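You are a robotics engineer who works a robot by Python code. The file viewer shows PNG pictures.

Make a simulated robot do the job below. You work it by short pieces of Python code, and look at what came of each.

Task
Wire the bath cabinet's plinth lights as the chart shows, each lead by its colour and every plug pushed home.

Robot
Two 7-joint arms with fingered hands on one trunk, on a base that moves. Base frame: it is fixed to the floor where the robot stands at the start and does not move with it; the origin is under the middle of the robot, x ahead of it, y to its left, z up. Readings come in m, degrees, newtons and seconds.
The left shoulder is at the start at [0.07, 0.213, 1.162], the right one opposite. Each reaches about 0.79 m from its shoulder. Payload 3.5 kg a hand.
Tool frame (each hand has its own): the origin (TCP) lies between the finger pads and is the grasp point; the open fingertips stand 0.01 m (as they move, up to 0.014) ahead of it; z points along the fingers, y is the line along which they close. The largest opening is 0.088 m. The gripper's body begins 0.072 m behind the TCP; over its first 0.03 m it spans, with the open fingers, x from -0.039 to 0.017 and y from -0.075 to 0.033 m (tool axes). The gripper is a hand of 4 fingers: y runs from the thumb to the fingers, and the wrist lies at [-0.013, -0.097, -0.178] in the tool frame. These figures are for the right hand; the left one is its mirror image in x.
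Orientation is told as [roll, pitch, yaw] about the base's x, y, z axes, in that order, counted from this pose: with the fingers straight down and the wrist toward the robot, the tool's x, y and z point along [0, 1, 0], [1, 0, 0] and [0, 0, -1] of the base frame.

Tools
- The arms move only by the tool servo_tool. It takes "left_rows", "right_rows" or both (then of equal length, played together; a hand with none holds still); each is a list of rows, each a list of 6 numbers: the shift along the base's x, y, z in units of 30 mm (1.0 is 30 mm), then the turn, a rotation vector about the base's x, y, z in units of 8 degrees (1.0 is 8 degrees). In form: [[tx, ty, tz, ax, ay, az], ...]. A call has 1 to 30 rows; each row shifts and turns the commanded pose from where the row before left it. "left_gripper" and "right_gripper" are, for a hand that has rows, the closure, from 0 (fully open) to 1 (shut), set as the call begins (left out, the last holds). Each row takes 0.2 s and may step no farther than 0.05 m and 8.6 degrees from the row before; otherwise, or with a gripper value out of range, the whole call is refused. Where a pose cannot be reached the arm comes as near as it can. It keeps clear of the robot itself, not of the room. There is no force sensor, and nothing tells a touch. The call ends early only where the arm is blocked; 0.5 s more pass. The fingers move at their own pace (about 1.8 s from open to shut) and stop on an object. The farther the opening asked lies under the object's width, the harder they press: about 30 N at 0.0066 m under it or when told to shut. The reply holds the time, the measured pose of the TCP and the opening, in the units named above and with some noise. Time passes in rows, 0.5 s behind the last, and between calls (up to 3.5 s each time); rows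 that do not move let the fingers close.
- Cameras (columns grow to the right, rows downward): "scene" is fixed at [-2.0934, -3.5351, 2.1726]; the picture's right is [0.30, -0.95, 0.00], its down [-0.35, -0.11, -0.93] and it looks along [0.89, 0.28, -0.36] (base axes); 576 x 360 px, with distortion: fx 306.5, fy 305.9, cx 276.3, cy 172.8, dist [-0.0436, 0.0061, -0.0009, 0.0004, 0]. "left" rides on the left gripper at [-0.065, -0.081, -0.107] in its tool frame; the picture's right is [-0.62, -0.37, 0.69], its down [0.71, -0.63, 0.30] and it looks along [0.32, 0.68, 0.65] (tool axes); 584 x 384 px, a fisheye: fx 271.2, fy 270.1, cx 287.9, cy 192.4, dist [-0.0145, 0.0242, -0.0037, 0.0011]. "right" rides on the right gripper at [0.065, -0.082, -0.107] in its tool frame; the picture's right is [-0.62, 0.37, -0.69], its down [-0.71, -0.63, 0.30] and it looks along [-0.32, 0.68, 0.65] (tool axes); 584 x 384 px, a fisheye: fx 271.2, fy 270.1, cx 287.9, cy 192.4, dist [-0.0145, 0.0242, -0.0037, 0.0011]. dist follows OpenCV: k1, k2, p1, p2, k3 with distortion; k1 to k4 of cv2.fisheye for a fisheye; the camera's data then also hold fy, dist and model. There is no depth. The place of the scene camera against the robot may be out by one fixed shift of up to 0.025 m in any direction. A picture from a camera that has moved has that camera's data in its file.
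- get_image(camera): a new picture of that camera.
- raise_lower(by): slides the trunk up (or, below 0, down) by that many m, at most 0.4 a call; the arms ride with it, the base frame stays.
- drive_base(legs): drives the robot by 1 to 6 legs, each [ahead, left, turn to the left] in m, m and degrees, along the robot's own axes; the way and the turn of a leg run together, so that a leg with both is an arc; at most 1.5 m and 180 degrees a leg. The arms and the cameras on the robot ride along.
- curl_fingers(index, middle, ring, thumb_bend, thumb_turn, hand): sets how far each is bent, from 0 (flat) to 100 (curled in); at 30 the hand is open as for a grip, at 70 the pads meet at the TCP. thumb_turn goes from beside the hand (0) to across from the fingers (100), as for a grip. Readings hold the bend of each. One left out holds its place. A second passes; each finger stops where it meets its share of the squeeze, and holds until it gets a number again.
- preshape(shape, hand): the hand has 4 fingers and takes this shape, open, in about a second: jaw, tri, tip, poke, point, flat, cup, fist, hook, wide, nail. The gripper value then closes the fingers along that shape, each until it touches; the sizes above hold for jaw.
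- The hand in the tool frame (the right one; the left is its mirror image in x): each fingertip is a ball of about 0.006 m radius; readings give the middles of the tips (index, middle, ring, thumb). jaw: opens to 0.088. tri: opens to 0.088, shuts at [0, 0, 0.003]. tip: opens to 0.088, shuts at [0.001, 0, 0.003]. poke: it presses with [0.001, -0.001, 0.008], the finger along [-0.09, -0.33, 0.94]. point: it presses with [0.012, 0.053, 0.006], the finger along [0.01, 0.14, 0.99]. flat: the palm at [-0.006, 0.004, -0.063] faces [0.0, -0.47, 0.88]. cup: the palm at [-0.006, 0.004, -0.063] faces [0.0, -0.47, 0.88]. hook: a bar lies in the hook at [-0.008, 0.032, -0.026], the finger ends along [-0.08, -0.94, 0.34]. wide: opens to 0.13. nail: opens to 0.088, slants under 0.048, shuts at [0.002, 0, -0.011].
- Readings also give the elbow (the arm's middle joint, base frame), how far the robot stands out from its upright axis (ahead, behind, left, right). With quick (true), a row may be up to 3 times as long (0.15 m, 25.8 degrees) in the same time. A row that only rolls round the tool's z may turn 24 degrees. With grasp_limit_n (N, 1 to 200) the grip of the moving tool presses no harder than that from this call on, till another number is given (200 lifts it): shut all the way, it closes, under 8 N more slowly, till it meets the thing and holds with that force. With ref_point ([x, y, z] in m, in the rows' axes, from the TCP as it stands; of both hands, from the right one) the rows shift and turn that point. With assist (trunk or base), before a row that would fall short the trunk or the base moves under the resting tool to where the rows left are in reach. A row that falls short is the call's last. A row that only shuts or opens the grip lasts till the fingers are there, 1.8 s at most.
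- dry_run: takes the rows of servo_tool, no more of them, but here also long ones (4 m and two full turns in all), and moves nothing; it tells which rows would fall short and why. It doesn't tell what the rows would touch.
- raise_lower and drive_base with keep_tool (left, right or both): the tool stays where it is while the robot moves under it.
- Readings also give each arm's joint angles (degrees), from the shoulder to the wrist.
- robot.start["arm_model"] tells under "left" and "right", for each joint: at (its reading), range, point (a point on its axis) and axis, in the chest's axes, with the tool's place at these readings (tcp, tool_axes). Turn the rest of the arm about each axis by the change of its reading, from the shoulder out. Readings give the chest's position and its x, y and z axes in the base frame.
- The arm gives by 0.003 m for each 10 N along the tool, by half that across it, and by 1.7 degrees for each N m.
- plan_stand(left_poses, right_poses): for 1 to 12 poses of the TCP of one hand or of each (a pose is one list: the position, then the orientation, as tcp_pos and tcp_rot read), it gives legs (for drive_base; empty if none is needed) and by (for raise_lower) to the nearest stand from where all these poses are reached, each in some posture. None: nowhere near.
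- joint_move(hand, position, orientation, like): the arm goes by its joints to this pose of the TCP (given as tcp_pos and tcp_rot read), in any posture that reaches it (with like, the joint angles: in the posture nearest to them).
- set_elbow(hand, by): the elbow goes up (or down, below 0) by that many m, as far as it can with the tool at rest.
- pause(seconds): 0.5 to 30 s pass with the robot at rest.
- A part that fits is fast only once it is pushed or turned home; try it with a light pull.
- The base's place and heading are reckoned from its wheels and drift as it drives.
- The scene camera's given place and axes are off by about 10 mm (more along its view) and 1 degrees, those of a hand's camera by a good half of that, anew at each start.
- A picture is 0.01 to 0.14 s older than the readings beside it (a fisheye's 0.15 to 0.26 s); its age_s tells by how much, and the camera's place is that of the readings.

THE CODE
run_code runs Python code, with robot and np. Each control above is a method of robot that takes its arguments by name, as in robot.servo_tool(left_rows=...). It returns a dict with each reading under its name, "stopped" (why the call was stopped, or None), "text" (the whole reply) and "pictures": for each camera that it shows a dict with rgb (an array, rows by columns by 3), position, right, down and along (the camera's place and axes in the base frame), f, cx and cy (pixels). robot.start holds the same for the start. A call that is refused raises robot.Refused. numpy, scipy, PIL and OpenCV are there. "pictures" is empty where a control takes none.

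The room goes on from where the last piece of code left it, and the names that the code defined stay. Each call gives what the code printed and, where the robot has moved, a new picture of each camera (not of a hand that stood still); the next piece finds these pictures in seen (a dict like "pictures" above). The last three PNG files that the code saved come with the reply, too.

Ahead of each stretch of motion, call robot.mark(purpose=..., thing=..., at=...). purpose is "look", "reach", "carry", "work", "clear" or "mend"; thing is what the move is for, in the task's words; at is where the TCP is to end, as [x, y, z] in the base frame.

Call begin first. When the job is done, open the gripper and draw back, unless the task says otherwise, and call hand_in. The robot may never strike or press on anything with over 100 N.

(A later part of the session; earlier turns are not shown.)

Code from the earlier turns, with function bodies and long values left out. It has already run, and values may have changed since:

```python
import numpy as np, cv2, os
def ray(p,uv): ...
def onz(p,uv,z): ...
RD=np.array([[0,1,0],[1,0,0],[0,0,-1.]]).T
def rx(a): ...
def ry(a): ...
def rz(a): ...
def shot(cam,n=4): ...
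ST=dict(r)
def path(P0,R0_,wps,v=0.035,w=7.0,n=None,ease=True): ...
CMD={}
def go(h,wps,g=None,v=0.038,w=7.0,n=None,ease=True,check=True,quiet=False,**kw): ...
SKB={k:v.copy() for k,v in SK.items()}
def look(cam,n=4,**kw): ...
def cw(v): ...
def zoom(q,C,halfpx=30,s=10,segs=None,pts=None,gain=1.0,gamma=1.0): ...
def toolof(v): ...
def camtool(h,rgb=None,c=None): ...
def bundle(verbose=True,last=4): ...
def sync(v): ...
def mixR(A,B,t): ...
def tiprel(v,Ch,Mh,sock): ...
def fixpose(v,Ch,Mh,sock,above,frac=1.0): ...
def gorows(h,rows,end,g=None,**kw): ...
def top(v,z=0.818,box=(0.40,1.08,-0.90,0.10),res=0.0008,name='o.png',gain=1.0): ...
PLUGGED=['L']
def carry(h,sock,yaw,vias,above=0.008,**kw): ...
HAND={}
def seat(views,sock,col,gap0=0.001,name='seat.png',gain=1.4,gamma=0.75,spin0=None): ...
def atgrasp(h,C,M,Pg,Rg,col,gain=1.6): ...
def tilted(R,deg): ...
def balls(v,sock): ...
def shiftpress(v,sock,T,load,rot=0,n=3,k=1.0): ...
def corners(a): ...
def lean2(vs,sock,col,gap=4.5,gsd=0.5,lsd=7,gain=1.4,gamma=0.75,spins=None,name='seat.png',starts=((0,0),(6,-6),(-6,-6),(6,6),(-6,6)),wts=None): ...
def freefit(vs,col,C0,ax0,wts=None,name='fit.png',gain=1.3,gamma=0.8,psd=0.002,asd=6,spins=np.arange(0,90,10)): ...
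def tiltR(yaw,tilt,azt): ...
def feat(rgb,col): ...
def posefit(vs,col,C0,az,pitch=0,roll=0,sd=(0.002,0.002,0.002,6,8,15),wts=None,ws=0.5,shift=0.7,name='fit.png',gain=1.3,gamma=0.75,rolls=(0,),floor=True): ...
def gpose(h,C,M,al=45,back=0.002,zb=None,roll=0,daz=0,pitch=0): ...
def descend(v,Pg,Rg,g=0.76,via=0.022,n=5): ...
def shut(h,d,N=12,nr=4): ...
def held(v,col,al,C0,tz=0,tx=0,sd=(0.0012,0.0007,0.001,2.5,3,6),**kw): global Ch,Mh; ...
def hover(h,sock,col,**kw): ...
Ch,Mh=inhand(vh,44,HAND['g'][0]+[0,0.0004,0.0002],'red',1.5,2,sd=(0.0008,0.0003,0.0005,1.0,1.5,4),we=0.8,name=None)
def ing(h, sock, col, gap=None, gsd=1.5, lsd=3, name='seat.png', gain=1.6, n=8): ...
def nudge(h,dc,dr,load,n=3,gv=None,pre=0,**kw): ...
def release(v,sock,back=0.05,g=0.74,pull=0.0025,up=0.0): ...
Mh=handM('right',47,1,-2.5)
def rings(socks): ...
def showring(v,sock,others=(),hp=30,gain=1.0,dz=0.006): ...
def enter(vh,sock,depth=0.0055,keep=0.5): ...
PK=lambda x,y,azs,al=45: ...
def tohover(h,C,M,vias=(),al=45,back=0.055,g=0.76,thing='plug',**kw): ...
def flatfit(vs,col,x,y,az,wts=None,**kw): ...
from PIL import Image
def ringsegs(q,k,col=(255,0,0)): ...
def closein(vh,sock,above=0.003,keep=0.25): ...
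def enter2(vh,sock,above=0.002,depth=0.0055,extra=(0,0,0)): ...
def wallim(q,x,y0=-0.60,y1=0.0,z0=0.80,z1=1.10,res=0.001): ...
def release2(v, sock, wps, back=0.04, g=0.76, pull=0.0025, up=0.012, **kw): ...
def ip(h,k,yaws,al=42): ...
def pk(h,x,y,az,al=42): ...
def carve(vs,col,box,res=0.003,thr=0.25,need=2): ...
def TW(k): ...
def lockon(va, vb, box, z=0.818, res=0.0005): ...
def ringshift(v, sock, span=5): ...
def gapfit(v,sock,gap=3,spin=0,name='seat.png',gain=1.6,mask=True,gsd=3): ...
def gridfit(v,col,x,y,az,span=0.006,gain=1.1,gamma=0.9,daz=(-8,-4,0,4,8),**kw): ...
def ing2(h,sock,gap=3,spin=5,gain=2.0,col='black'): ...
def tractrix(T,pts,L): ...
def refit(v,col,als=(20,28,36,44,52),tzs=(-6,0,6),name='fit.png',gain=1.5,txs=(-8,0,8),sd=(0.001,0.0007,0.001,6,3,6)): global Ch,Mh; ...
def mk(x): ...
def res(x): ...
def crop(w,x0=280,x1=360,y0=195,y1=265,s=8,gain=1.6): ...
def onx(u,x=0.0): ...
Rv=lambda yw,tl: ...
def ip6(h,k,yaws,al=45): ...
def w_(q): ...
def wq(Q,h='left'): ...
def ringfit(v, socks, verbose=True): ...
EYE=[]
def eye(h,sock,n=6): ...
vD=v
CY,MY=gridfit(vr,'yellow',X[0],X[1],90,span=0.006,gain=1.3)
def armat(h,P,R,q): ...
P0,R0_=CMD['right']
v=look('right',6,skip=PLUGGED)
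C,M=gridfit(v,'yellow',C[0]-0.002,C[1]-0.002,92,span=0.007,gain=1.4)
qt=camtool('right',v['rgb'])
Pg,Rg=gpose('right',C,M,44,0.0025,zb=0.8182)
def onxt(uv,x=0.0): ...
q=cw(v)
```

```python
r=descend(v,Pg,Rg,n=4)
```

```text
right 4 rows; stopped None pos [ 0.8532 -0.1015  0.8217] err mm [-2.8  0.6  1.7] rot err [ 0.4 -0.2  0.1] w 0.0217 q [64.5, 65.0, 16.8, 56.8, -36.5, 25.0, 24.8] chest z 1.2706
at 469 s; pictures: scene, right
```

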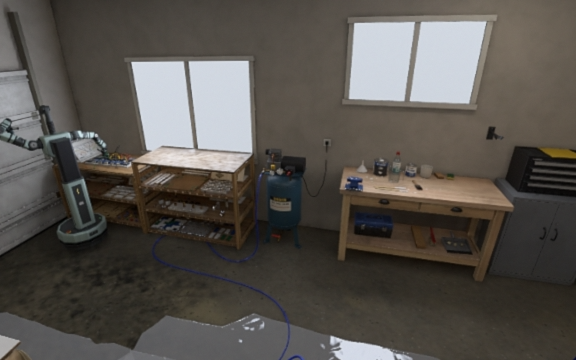

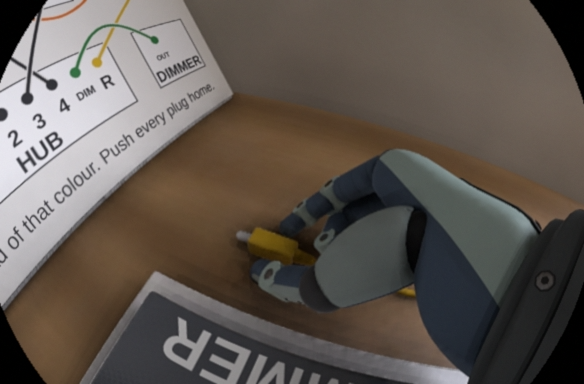

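```python
dfix=atgrasp('right',C,M,Pg,Rg,'yellow')
```

```text
right 0 []
hand is off by (readings) mm [-1.9 -0.1  1.4] | plug seen along/across/az [ 0.3 -0.4  1.6] -> fix [ 0.4  0.2 -1.4]
at 469 s; pictures: t.png
```

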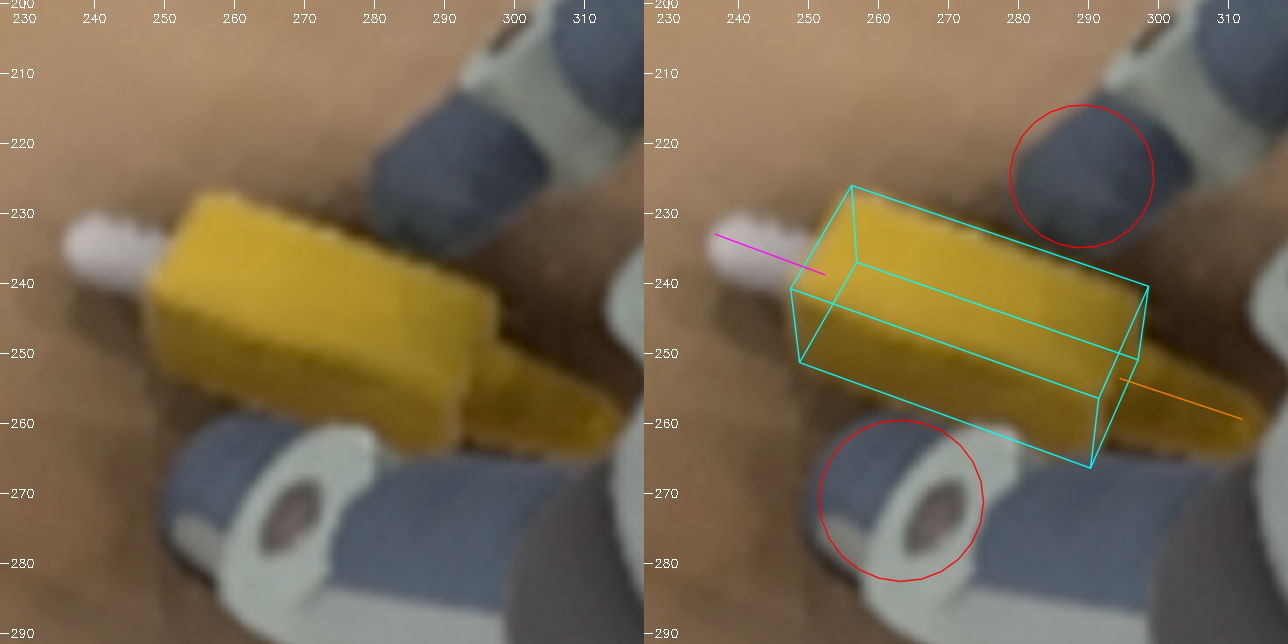

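```python
r=shut('right',dfix*[1,1,0.5],N=14)
```

```text
right 4 rows; stopped None pos [ 0.8559 -0.0997  0.8216] err [-0.4  2.1  2.3] w 0.0041 q [65.0, 64.9, 16.8, 57.0, -35.9, 25.1, 24.8] chest z 1.2704
at 470 s; pictures: scene, right
```

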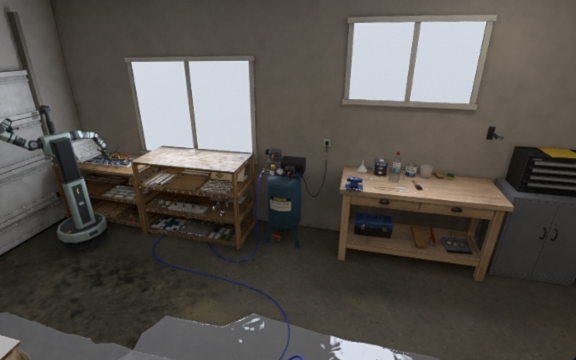

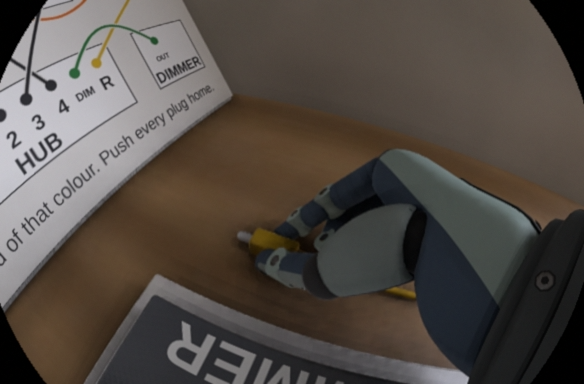

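```python
v=look('right',6,skip=list(SKB)); held(v,'yellow',44,Rg.T@(C-Pg),0,0,gain=1.6); print(ST['right_fingertips'])
for Pd,Rd in [((0.99,0.0,1.0),rz(-10)@ry(-30)@rx(25)@RD),((1.0,0.03,1.03),rz(-10)@ry(-35)@rx(20)@RD),((0.97,0.03,1.03),rz(-10)@ry(-25)@rx(20)@RD),((0.95,0.03,1.03),rz(0)@ry(-15)@rx(20)@RD)]:
    armat('right',Pd,Rd,ST['right_joint angles']); print(tractrix((0.883,-0.53),[(0.855,-0.097),Pd[:2]],np.sqrt(0.425**2-(Pd[2]-0.82)**2)))
```

```text
right 0 []
in hand: d(mm) [-0.7 -0.2  0.9] alpha,tz,tx [42.9 -1.7 -7.1] tip [ 0.0178 -0.0015  0.02  ]
pinch on the plug: along -1.8, side 0.8, up 0.6 mm
[[0.0, 0.0102, 0.0042], [-0.0069, -0.0029, -0.0419], [-0.0214, -0.0054, -0.0482], [0.0007, -0.0089, 0.003]]
q [95. 55. 22. 48. 18. 29.  9.] e 0.0000 elbow [ 0.62 -0.19  1.26] j5 [ 0.77 -0.07  1.14] wrist [ 0.82 -0.06  1.09] j7 [ 0.87 -0.05  1.07]
(array([ 0.892, -0.372]), -105)
q [89. 47. 26. 34. 27. 25.  7.] e 0.0000 elbow [ 0.6  -0.15  1.24] j5 [ 0.76 -0.02  1.15] wrist [ 0.82 -0.01  1.11] j7 [ 0.87 -0.01  1.09]
(array([ 0.897, -0.325]), -106)
q [102.  50.  22.  48.  31.  22.  10.] e 0.0000 elbow [ 0.61 -0.17  1.29] j5 [ 0.75 -0.03  1.19] wrist [ 0.8  -0.01  1.14] j7 [ 0.85 -0.01  1.11]
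(array([ 0.891, -0.331]), -102)
q [114.  54.  10.  56.  20.  10.   5.] e 0.0000 elbow [ 0.62 -0.19  1.32] j5 [ 0.77 -0.06  1.21] wrist [ 0.81 -0.04  1.16] j7 [ 0.86 -0.03  1.13]
(array([ 0.887, -0.334]), -100)
at 470 s; pictures: fit.png
```

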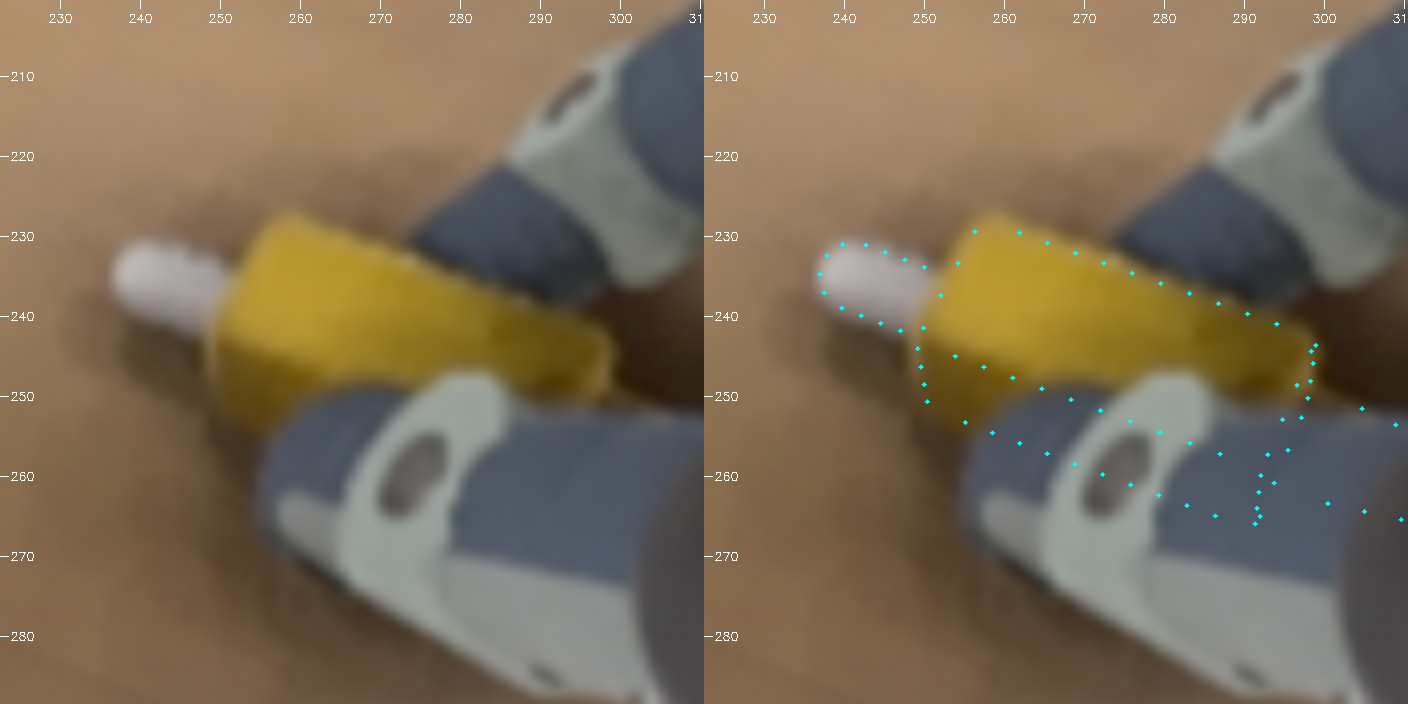

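```python
sync(v); P0,R0_=CMD['right']; Rd=rz(-8)@ry(-32)@rx(28)@RD
wps=[((0.885,-0.103,0.862),mixR(R0_,Rd,0.2)),((0.985,-0.105,0.915),mixR(R0_,Rd,0.8)),((0.995,0.022,1.02),Rd)]
for P_,R_ in wps: armat('right',P_,R_,ST['right_joint angles'])
robot.mark(purpose='carry',thing='yellow lead, drawn out from under the other leads',at=[0.995,0.022,1.02])
r=go('right',wps,v=0.028,w=6.5)
```

```text
q [ 81.  70.  12.  65. -28.  27.  14.] e 0.0000 elbow [ 0.64 -0.28  1.23] j5 [ 0.75 -0.26  1.03] wrist [ 0.77 -0.22  0.98] j7 [ 0.81 -0.2   0.95]
q [ 80.  65.  16.  49. -10.  31.  15.] e 0.0000 elbow [ 0.63 -0.25  1.22] j5 [ 0.78 -0.21  1.06] wrist [ 0.82 -0.19  1.  ] j7 [ 0.87 -0.17  0.98]
q [95. 54. 21. 46. 13. 29.  7.] e 0.0000 elbow [ 0.62 -0.19  1.26] j5 [ 0.77 -0.07  1.15] wrist [ 0.82 -0.05  1.1 ] j7 [ 0.87 -0.04  1.08]
right 14 rows; stopped None pos [0.9928 0.0248 1.014 ] err mm [-2.2  2.8 -6. ] rot err [-0.4  0.6 -0.1] w 0.0031 q [95.9, 53.8, 19.2, 46.4, 12.9, 28.6, 8.9] chest z 1.2726
at 473 s; pictures: scene, right
```

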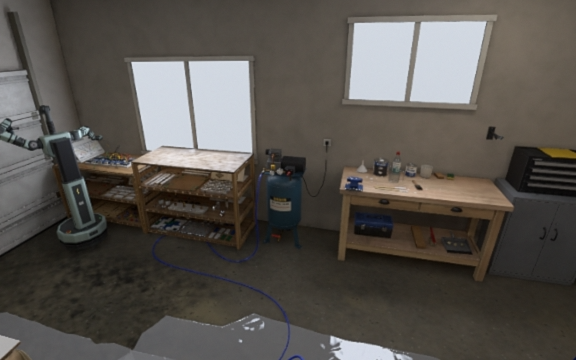

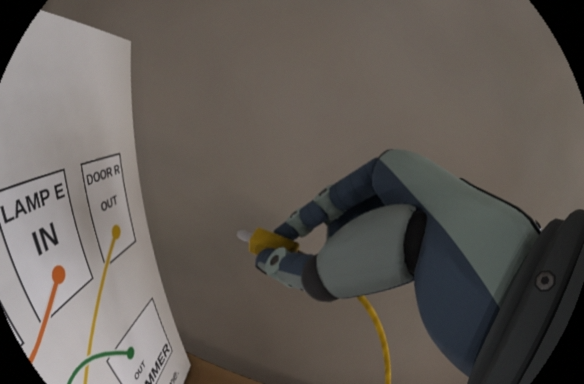

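```python
v=look('right',6,skip=list(SKB)); Cg,ag=HAND['g']; held(v,'yellow',ag[0],Cg,ag[1],ag[2],sd=(0.0008,0.0005,0.0006,3,2,5),we=0.8,gain=1.6)
p=shot('scene',16); Image.fromarray(zoom(p,(108,150),24,20,gain=1.3,pts=[np.array([0.92,-0.33,0.818]),np.array([0.883,-0.53,0.818]),np.array([0.993,0.025,1.014])])).save('s.png')
```

```text
right 0 []
in hand: d(mm) [0.3 0.2 0.2] alpha,tz,tx [ 40.4  -2.  -14.1] tip [ 0.0185 -0.0014  0.0197]
pinch on the plug: along -2.0, side 0.8, up 0.9 mm
at 474 s; pictures: fit.png, s.png
```

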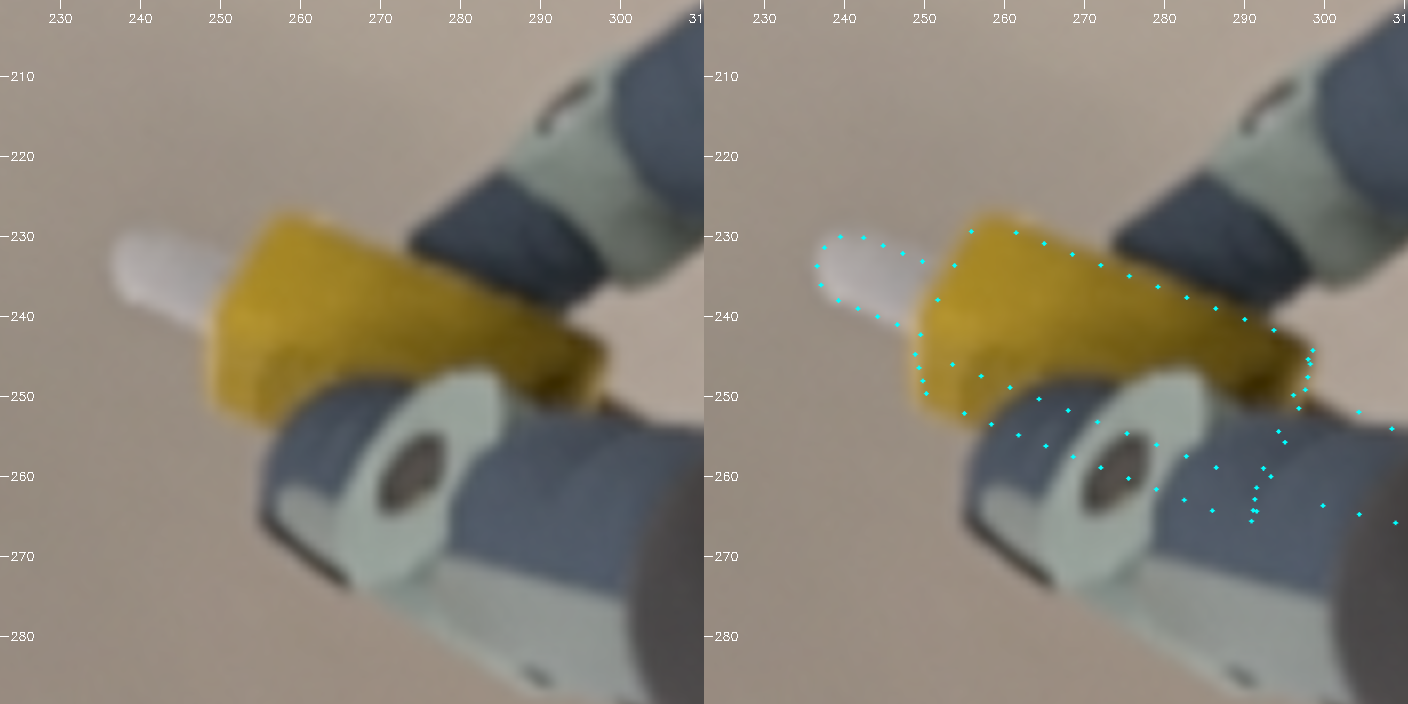

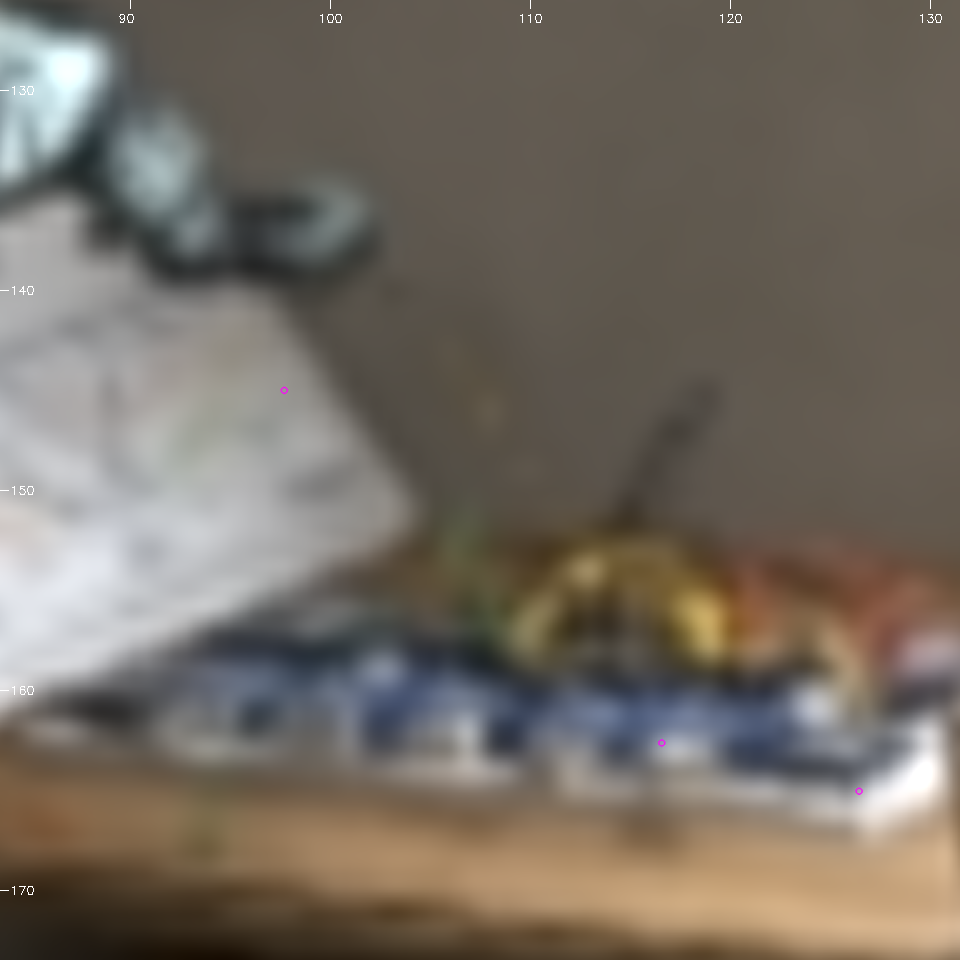

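```python
held(v,'yellow',43,Cg,-1.5,-4,sd=(0.0008,0.0005,0.0006,2,2,2),we=0.8,gain=1.6)
sync(v); r=carry('right','R',10,[((0.88,-0.10,1.03),0.5),((0.765,-0.232,0.965),0.95)],above=0.008,v=0.03,w=6.5); print(ST['right_elbow'])
```

```text
in hand: d(mm) [0.4 0.1 0.7] alpha,tz,tx [40.8 -0.5 -5.9] tip [ 0.0182 -0.0009  0.0202]
pinch on the plug: along -2.1, side 0.8, up 1.4 mm
right 17 rows; stopped None pos [ 0.7442 -0.2559  0.8945] err mm [-3.  -1.9  1.5] rot err [ 0.3  0.3 -0.4] w 0.005 q [99.6, 43.0, 3.0, 99.1, 66.3, 21.6, 16.6] chest z 1.2721
[0.5958, -0.1409, 1.2783]
at 478 s; pictures: scene, right, fit.png
```

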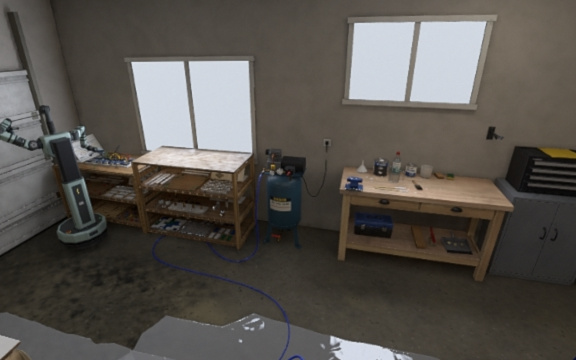

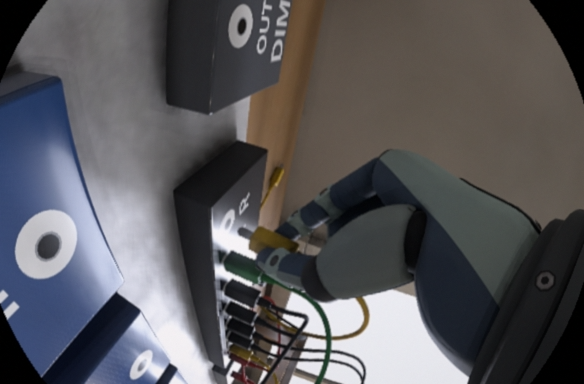

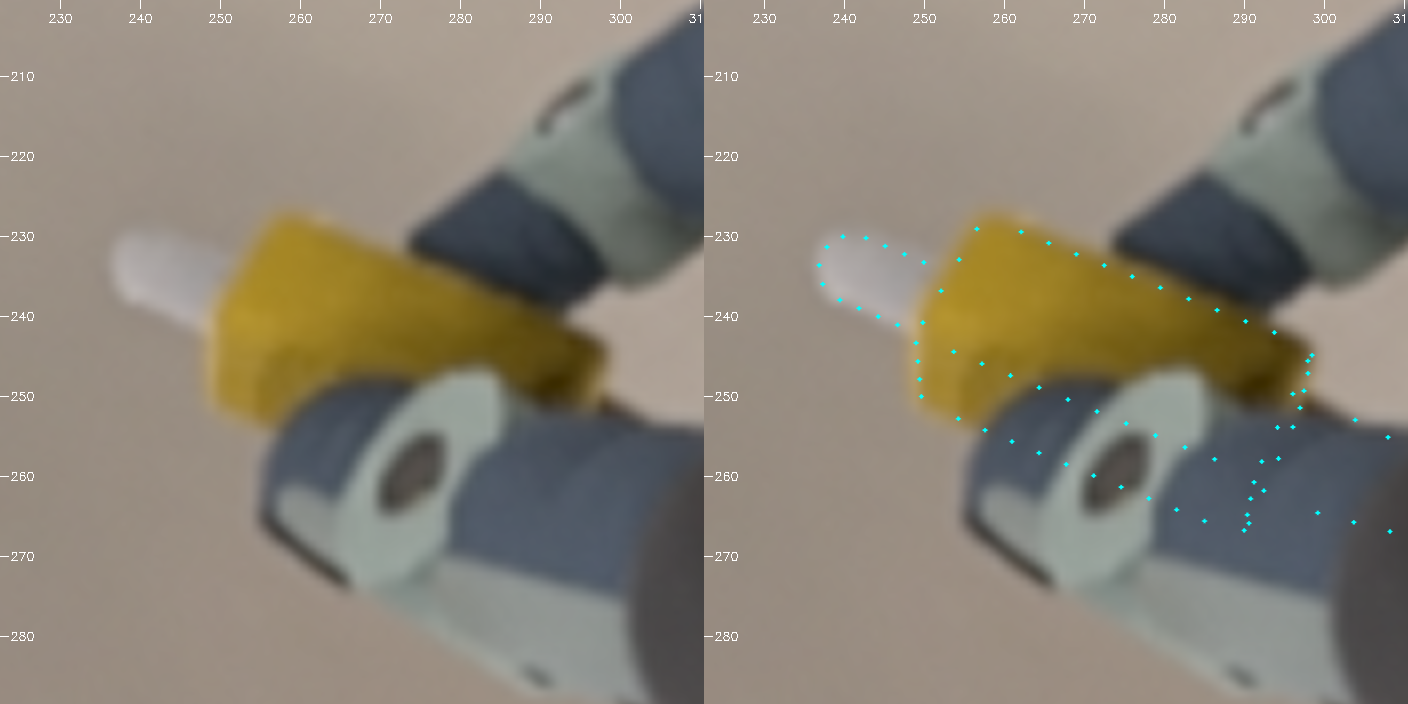

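```python
def hover2(h,sock,col,socks,tx=-4):
    v=look(h,8,skip=PLUGGED); bundle(last=1); ringfit(v,socks); Cg,ag=HAND['g']
    held(v,col,ag[0],Cg,ag[1],tx,sd=(0.0008,0.0005,0.0006,2,2,2),we=0.8,gain=1.6); tiprel(v,Ch,Mh,sock); balls(v,sock); showring(v,sock,hp=40,dz=0.004); return v
vh=hover2('right','R','yellow',['R','E','D','DIMMER'])
```

```text
right 1 ['DIMMER']
('left', [-4.1, 3.8, 0.6], [-0.22, -0.25, 0.21]) ('right', [1.1, -0.2, 3.4], [0.65, -0.56, -0.22]) sd [[0.2, 0.2, 0.3], [0.2, 0.2, 0.2]]
stand 12 [ -3.79 -23.84  -2.98] z 0.8581
  right 12 1 rms 0.0 max 0.01 [-0.1  0.5 -0.2] [0.01 0.01 0.01]
ringfit [-0.2  0.3  0.2] [0.09 0.03 0.05] camera at [ 0.6462 -0.1492  0.9148]
in hand: d(mm) [0.2 0.1 0.7] alpha,tz,tx [38. -0. -6.] tip [ 0.0186 -0.0006  0.02  ]
pinch on the plug: along -2.2, side 0.8, up 2.1 mm
tip - socket (mm) [-2.1 -0.2  8.6] axis [-0.004  0.052 -0.999]
uhz: index [ 8.5 -0.  32.9] thumb [-11.8   2.6  33.5] mid [-1.7  1.3 33.2] | tool [ 0.2 10.1  4.2] [  1.4 -10.2   1.7] | hand-cmd xyz [-2.1 -1.1  0.8]
at 479 s; pictures: fit.png, t.png
```

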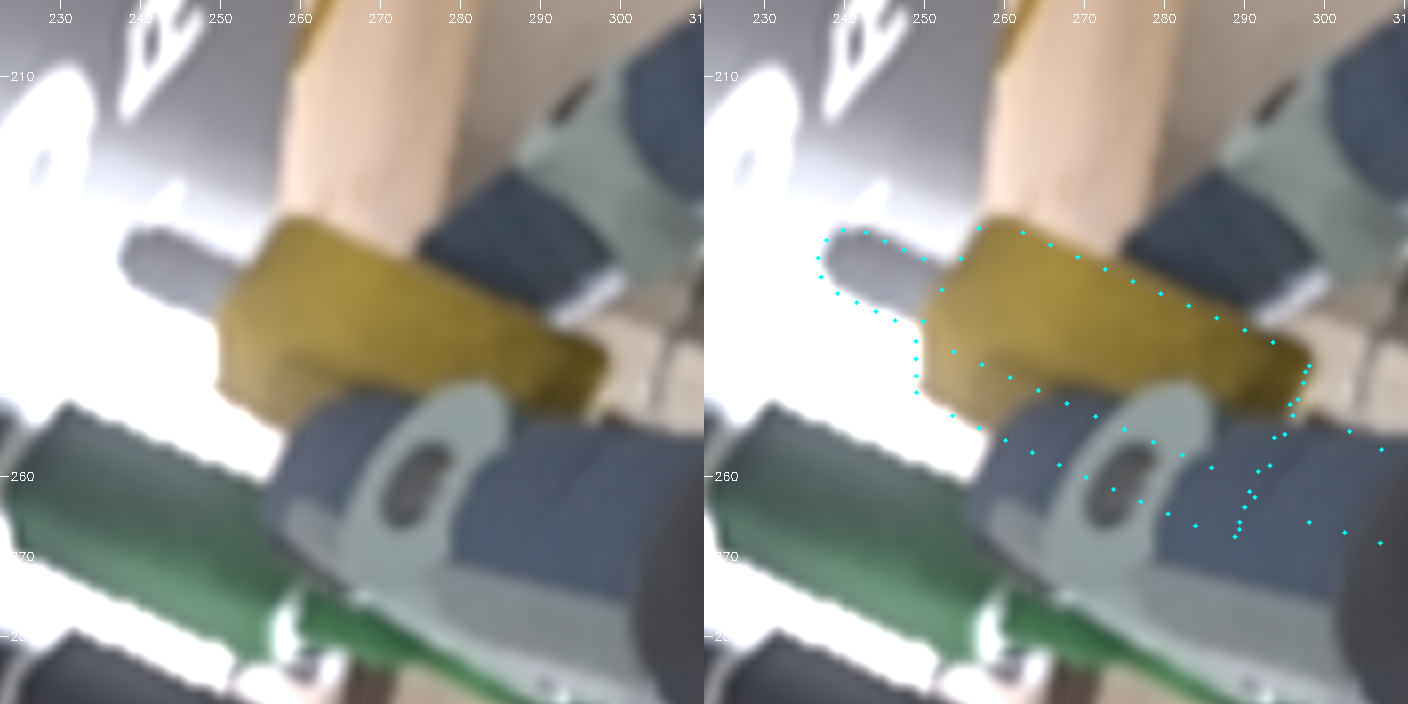

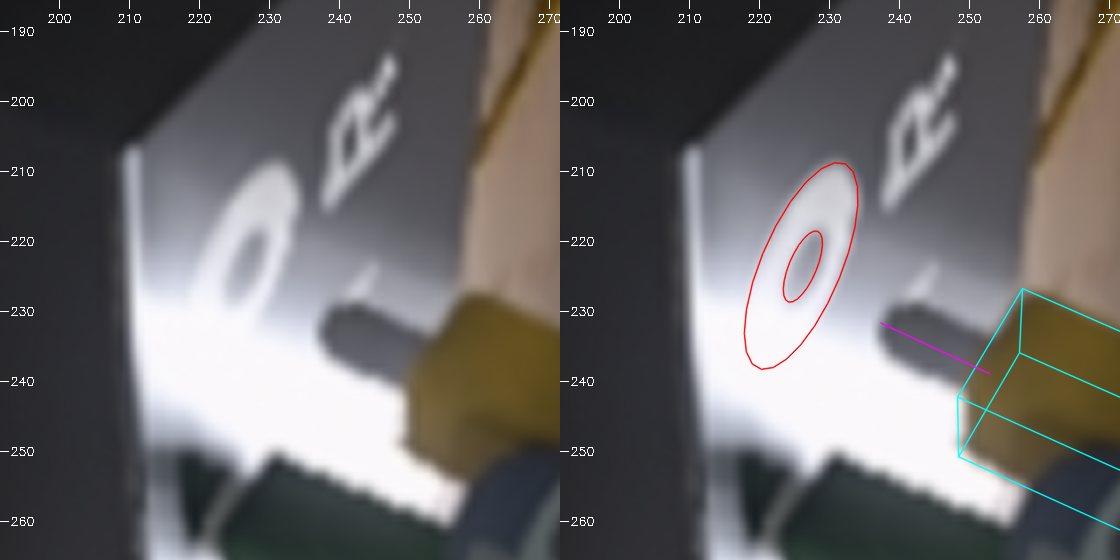

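```python
print([np.round(onz(cw(vh),uv,0.818),3) for uv in [(280,169),(274,184),(262,208)]]); vR=vh
def enter3(vh,sock,above=0.0025,depth=0.005,frac=1.0,keep=0.0):
    h=vh['cam']; off=(CMD[h][0]-toolof(vh)[0])*keep; off[2]=0; sync(vh)
    P1,R1_=fixpose(vh,Ch,Mh,sock,above,frac); P2,_=fixpose(vh,Ch,Mh,sock,-depth,frac)
    robot.mark(purpose='work',thing='push plug home in socket '+sock,at=list(map(float,P2-[0,0,0.0045])))
    rows=path(*CMD[h],[(P1+off,R1_)],n=2,ease=False)+path(P1,R1_,[(P2,R1_)],n=3,ease=False)
    return gorows(h,rows,(P2+off,R1_))
r=enter3(vh,'R',above=0.003,frac=0.7)
```

```text
[array([ 0.966, -0.345,  0.818]), array([ 0.95 , -0.362,  0.818]), array([ 0.916, -0.382,  0.818])]
right 5 rows; stopped None pos [ 0.7466 -0.2537  0.8822] err [-0.5  0.2  2.1] w 0.0053 q [94.4, 40.7, 4.7, 94.6, 66.3, 19.4, 16.3] chest z 1.2712
at 481 s; pictures: scene, right
```

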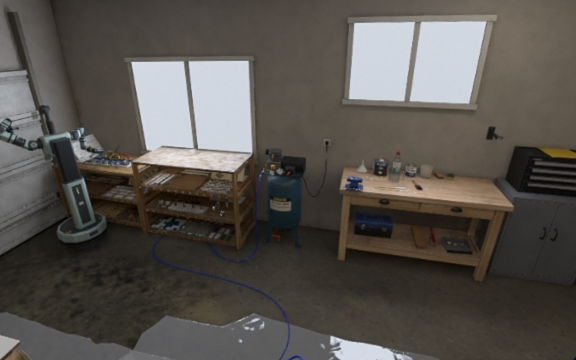

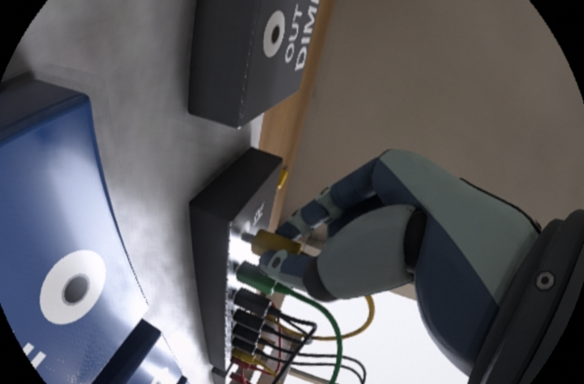

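```python
EYE[:]=['E','D','DIMMER']; v=ing('right','R','yellow'); showring(v,'R',hp=40,dz=0.004)
```

```text
right 1 ['DIMMER']
ringfit [-0.2  0.9 -1. ] [-0.06  0.1   0.01] camera at [ 0.6481 -0.1464  0.8978]
uhz: index [10.5  1.6 20.9] thumb [-8.6  3.1 21.4] mid [ 0.9  2.4 21.1] | tool [ 0.2 10.1  4.2] [ 0.6 -9.   2.6] | hand-cmd xyz [-0.2  0.7  1.6]
tip - socket (mm) [-0.2  0.8 -3.4] axis [ 0.005  0.015 -1.   ]
GAP 7.2 lean across (toward index) 2.7 along ray 2.2 spin -14 | hand offset across/along mm 0.4 -0.8
at 481 s; pictures: seat.png, t.png
```

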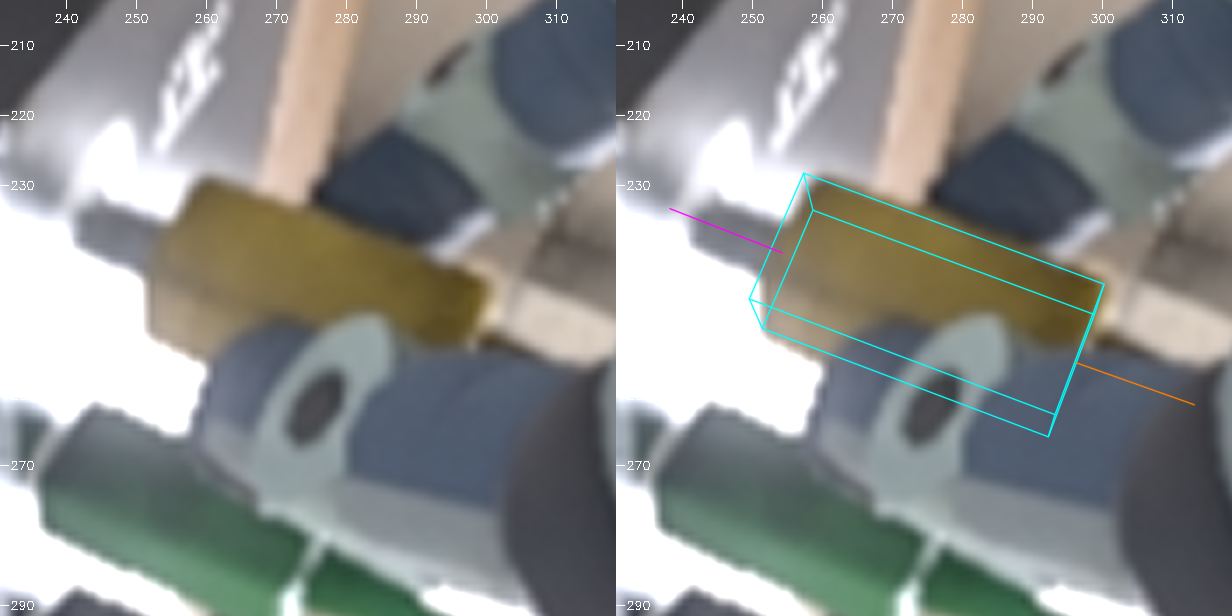

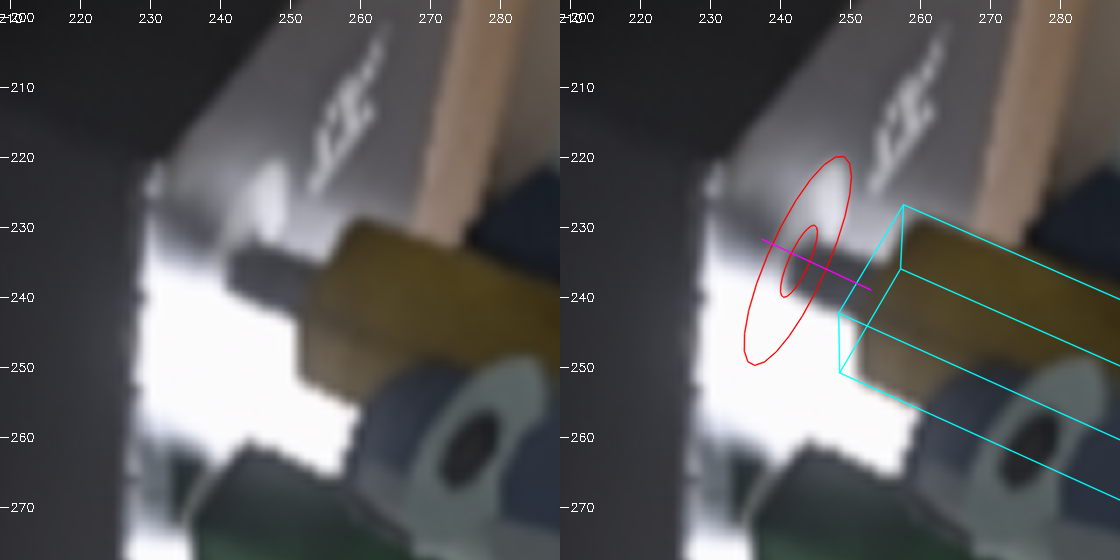

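```python
r=nudge('right',-0.7,1.0,7.5,n=3,pre=2,g=1.0,grasp_limit_n=24)
```

```text
right 5 rows; stopped None pos [ 0.7444 -0.2531  0.8774] err [-0.3  0.8  4.8] w 0.0035 q [92.9, 40.1, 5.3, 93.6, 66.3, 19.2, 16.8] chest z 1.2727
at 482 s; pictures: scene, right
```

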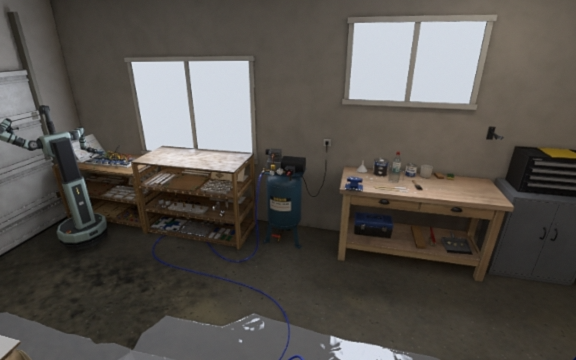

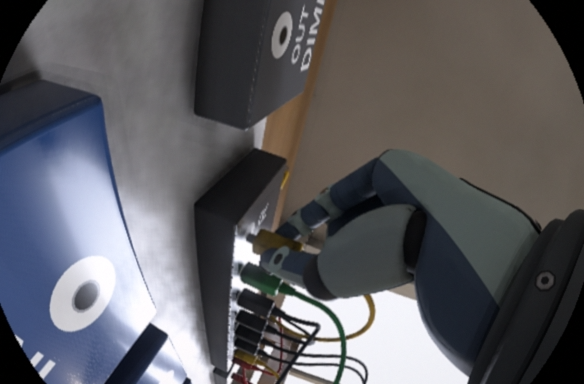

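```python
v=ing('right','R','yellow',gap=3.5,gsd=3)
```

```text
right 1 ['DIMMER']
ringfit [0.4 0.7 1.5] [-0.01  0.08 -0.07] camera at [ 0.6469 -0.1465  0.8944]
uhz: index [10.   1.6 18.3] thumb [-7.8  3.4 19.7] mid [ 1.1  2.5 19. ] | tool [ 0.2 10.1  4.2] [ 0.  -7.7  1.8] | hand-cmd xyz [1.3 0.9 6.4]
tip - socket (mm) [-0.5  0.7 -6.1] axis [ 0.011  0.013 -1.   ]
GAP 5.3 lean across (toward index) 2.6 along ray 2.3 spin -16 | hand offset across/along mm 0.1 -0.9
at 482 s; pictures: seat.png
```

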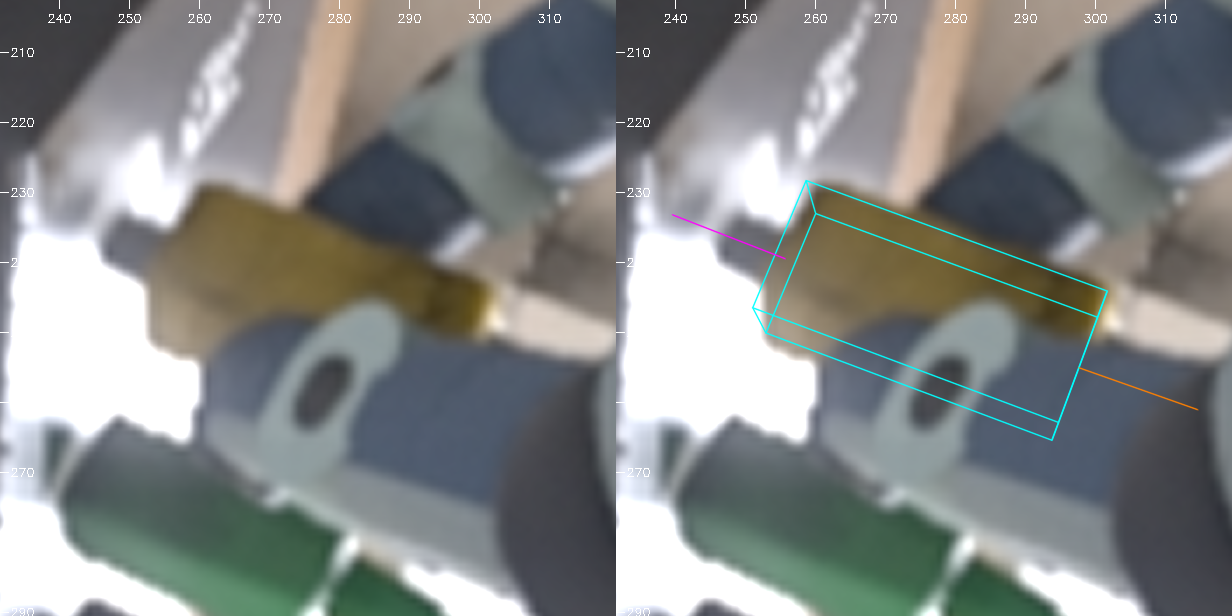

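```python
r=nudge('right',-0.8,1.2,6.0,n=3)
```

```text
right 3 rows; stopped None pos [ 0.7448 -0.2546  0.8725] err [ 2.  -0.2  5.9] w 0.0035 q [91.5, 39.7, 5.7, 92.7, 66.2, 19.2, 17.3] chest z 1.2727
at 483 s; pictures: scene, right
```

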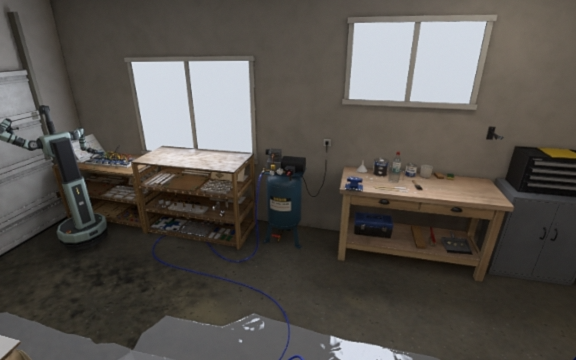

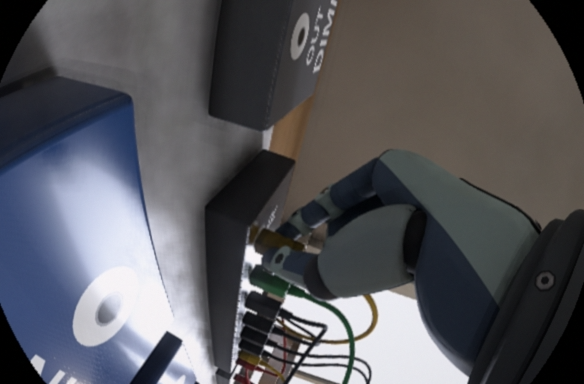

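```python
v=ing('right','R','yellow',gap=2,gsd=3)
```

```text
right 1 ['DIMMER']
ringfit [-1.3  0.6 -0.3] [-0.03  0.02  0.04] camera at [ 0.646  -0.1475  0.8874]
uhz: index [ 9.2  1.  11.2] thumb [-9.1  2.1 14. ] mid [ 0.1  1.5 12.6] | tool [ 1.1 10.3  4.8] [-0.7 -7.9  2. ] | hand-cmd xyz [2.6 0.5 6.3]
tip - socket (mm) [ -1.3  -0.3 -12.1] axis [ 0.017  0.01  -1.   ]
GAP 0.2 lean across (toward index) 1.5 along ray 0.8 spin -19 | hand offset across/along mm -1.1 -0.7
at 483 s; pictures: seat.png
```

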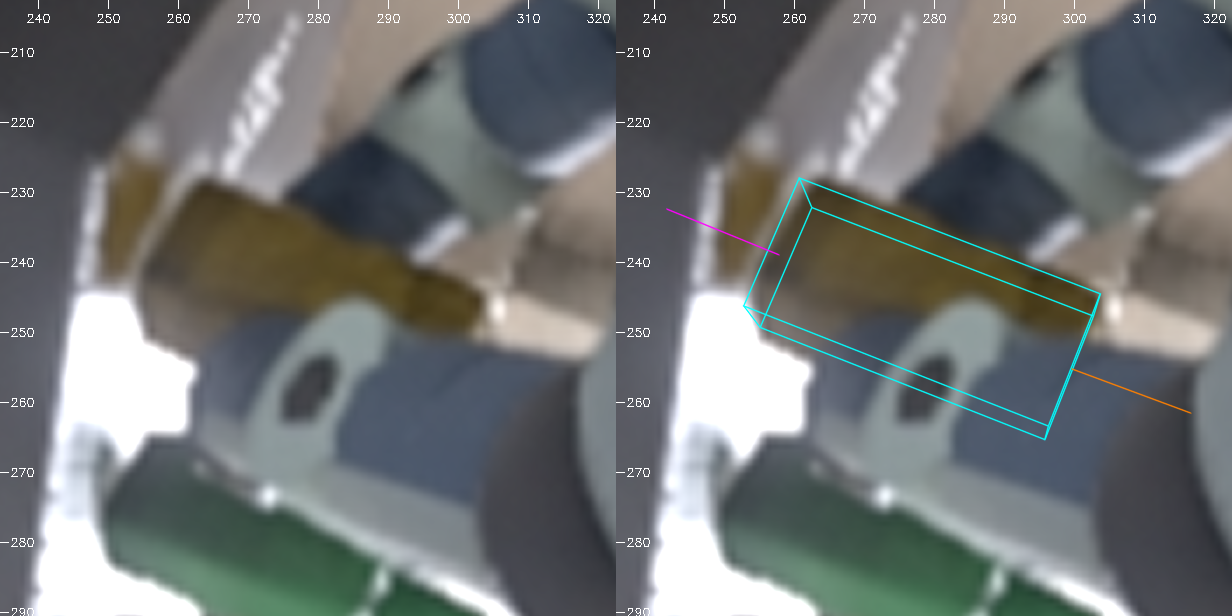

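```python
EYE[:]=[]; Pt,Rt=toolof(v); R_=CMD['right'][1]
r=release2(v,'R',[((0.715,-0.175,1.02),rz(5)@rx(-42)@RD)],back=0.04,up=0.018,pull=0.002,v=0.033)
```

```text
Traceback (most recent call last):
  File "code468", line 2, in <module>
    r=release2(v,'R',[((0.715,-0.175,1.02),rz(5)@rx(-42)@RD)],back=0.04,up=0.018,pull=0.002,v=0.033)
TypeError: release2() got multiple values for argument 'v'
at 483 s; pictures: none, as the robot has not moved
```

```python
v=look('right',8,skip=PLUGGED); bundle(last=1); seat([v],'R','yellow'); vR2=v
Image.fromarray(cv2.resize(np.clip(v['rgb']*1.2,0,255).astype(np.uint8),None,fx=2,fy=2,interpolation=cv2.INTER_CUBIC)).save('r.png')
top(v,box=(0.55,1.10,-0.75,0.05),res=0.0008,gain=1.1)
```

```text
right 1 ['DIMMER']
('left', [-4.1, 3.7, 0.6], [-0.22, -0.25, 0.21]) ('right', [1.1, -0.2, 3.4], [0.65, -0.56, -0.22]) sd [[0.2, 0.2, 0.3], [0.2, 0.2, 0.2]]
stand 12 [ -3.72 -23.84  -2.98] z 0.8581
  right 12 1 rms 0.01 max 0.01 [-0.2  0.4 -0.8] [0.   0.02 0.01]
R gap mm 0.1 lean 2.0 1.8 spin 69
at 483 s; pictures: seat.png, r.png, o.png
```

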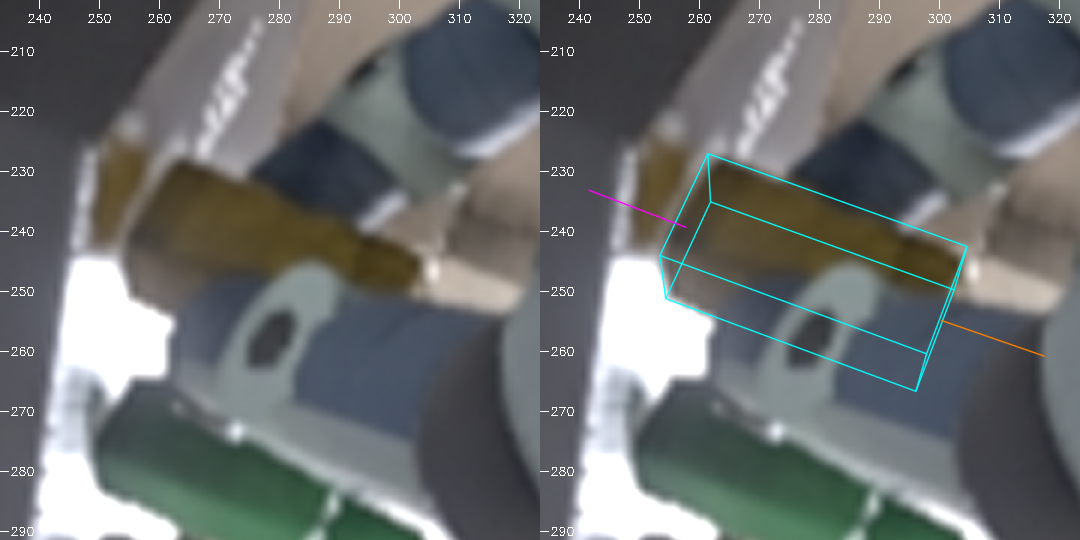

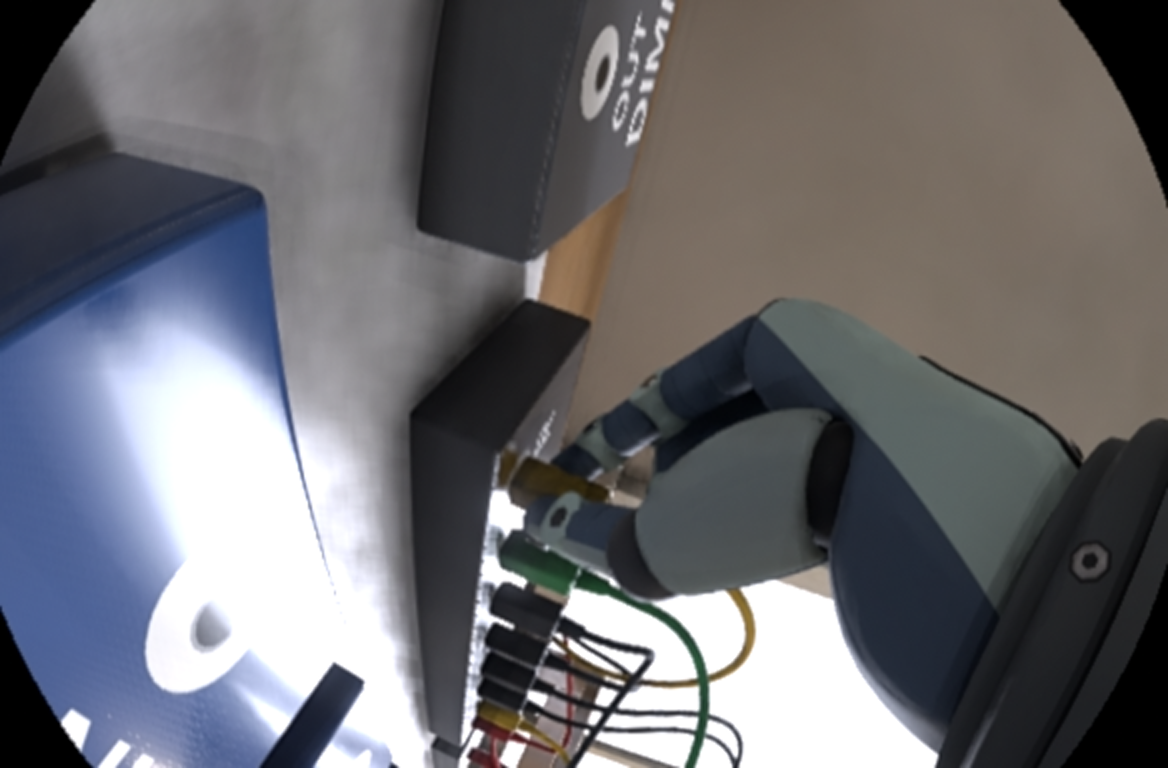

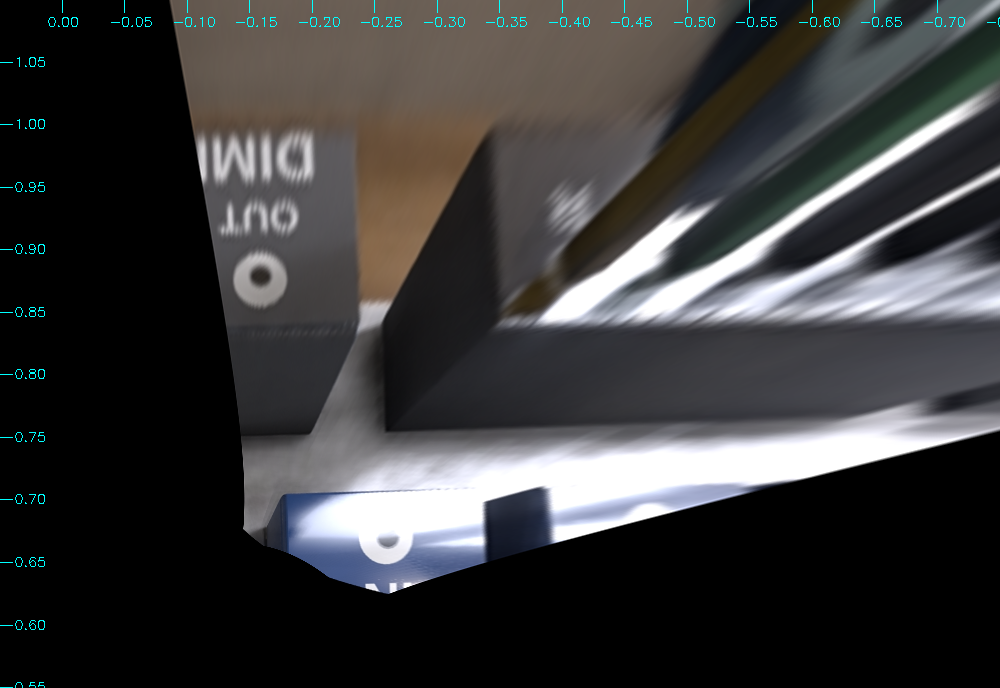

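```python
r=release2(v,'R',[((0.715,-0.175,1.02),rz(5)@rx(-42)@RD)],back=0.04,up=0.018,pull=0.002,n=8)
```

```text
right 2 rows; stopped None pos [ 0.7453 -0.2542  0.8738] err mm [-1.1 -0.  -0.6] rot err [ 0.2 -0.4 -0. ] w 0.0038 q [92.8, 40.2, 5.1, 93.4, 65.7, 19.2, 16.5] chest z 1.2709
right 10 rows; stopped None pos [ 0.7123 -0.1724  1.0183] err [-2.7  2.6 -1.7] w 0.0208 q [129.0, 30.5, -4.4, 113.0, 67.5, 2.6, 18.7] chest z 1.272
at 488 s; pictures: scene, right
```

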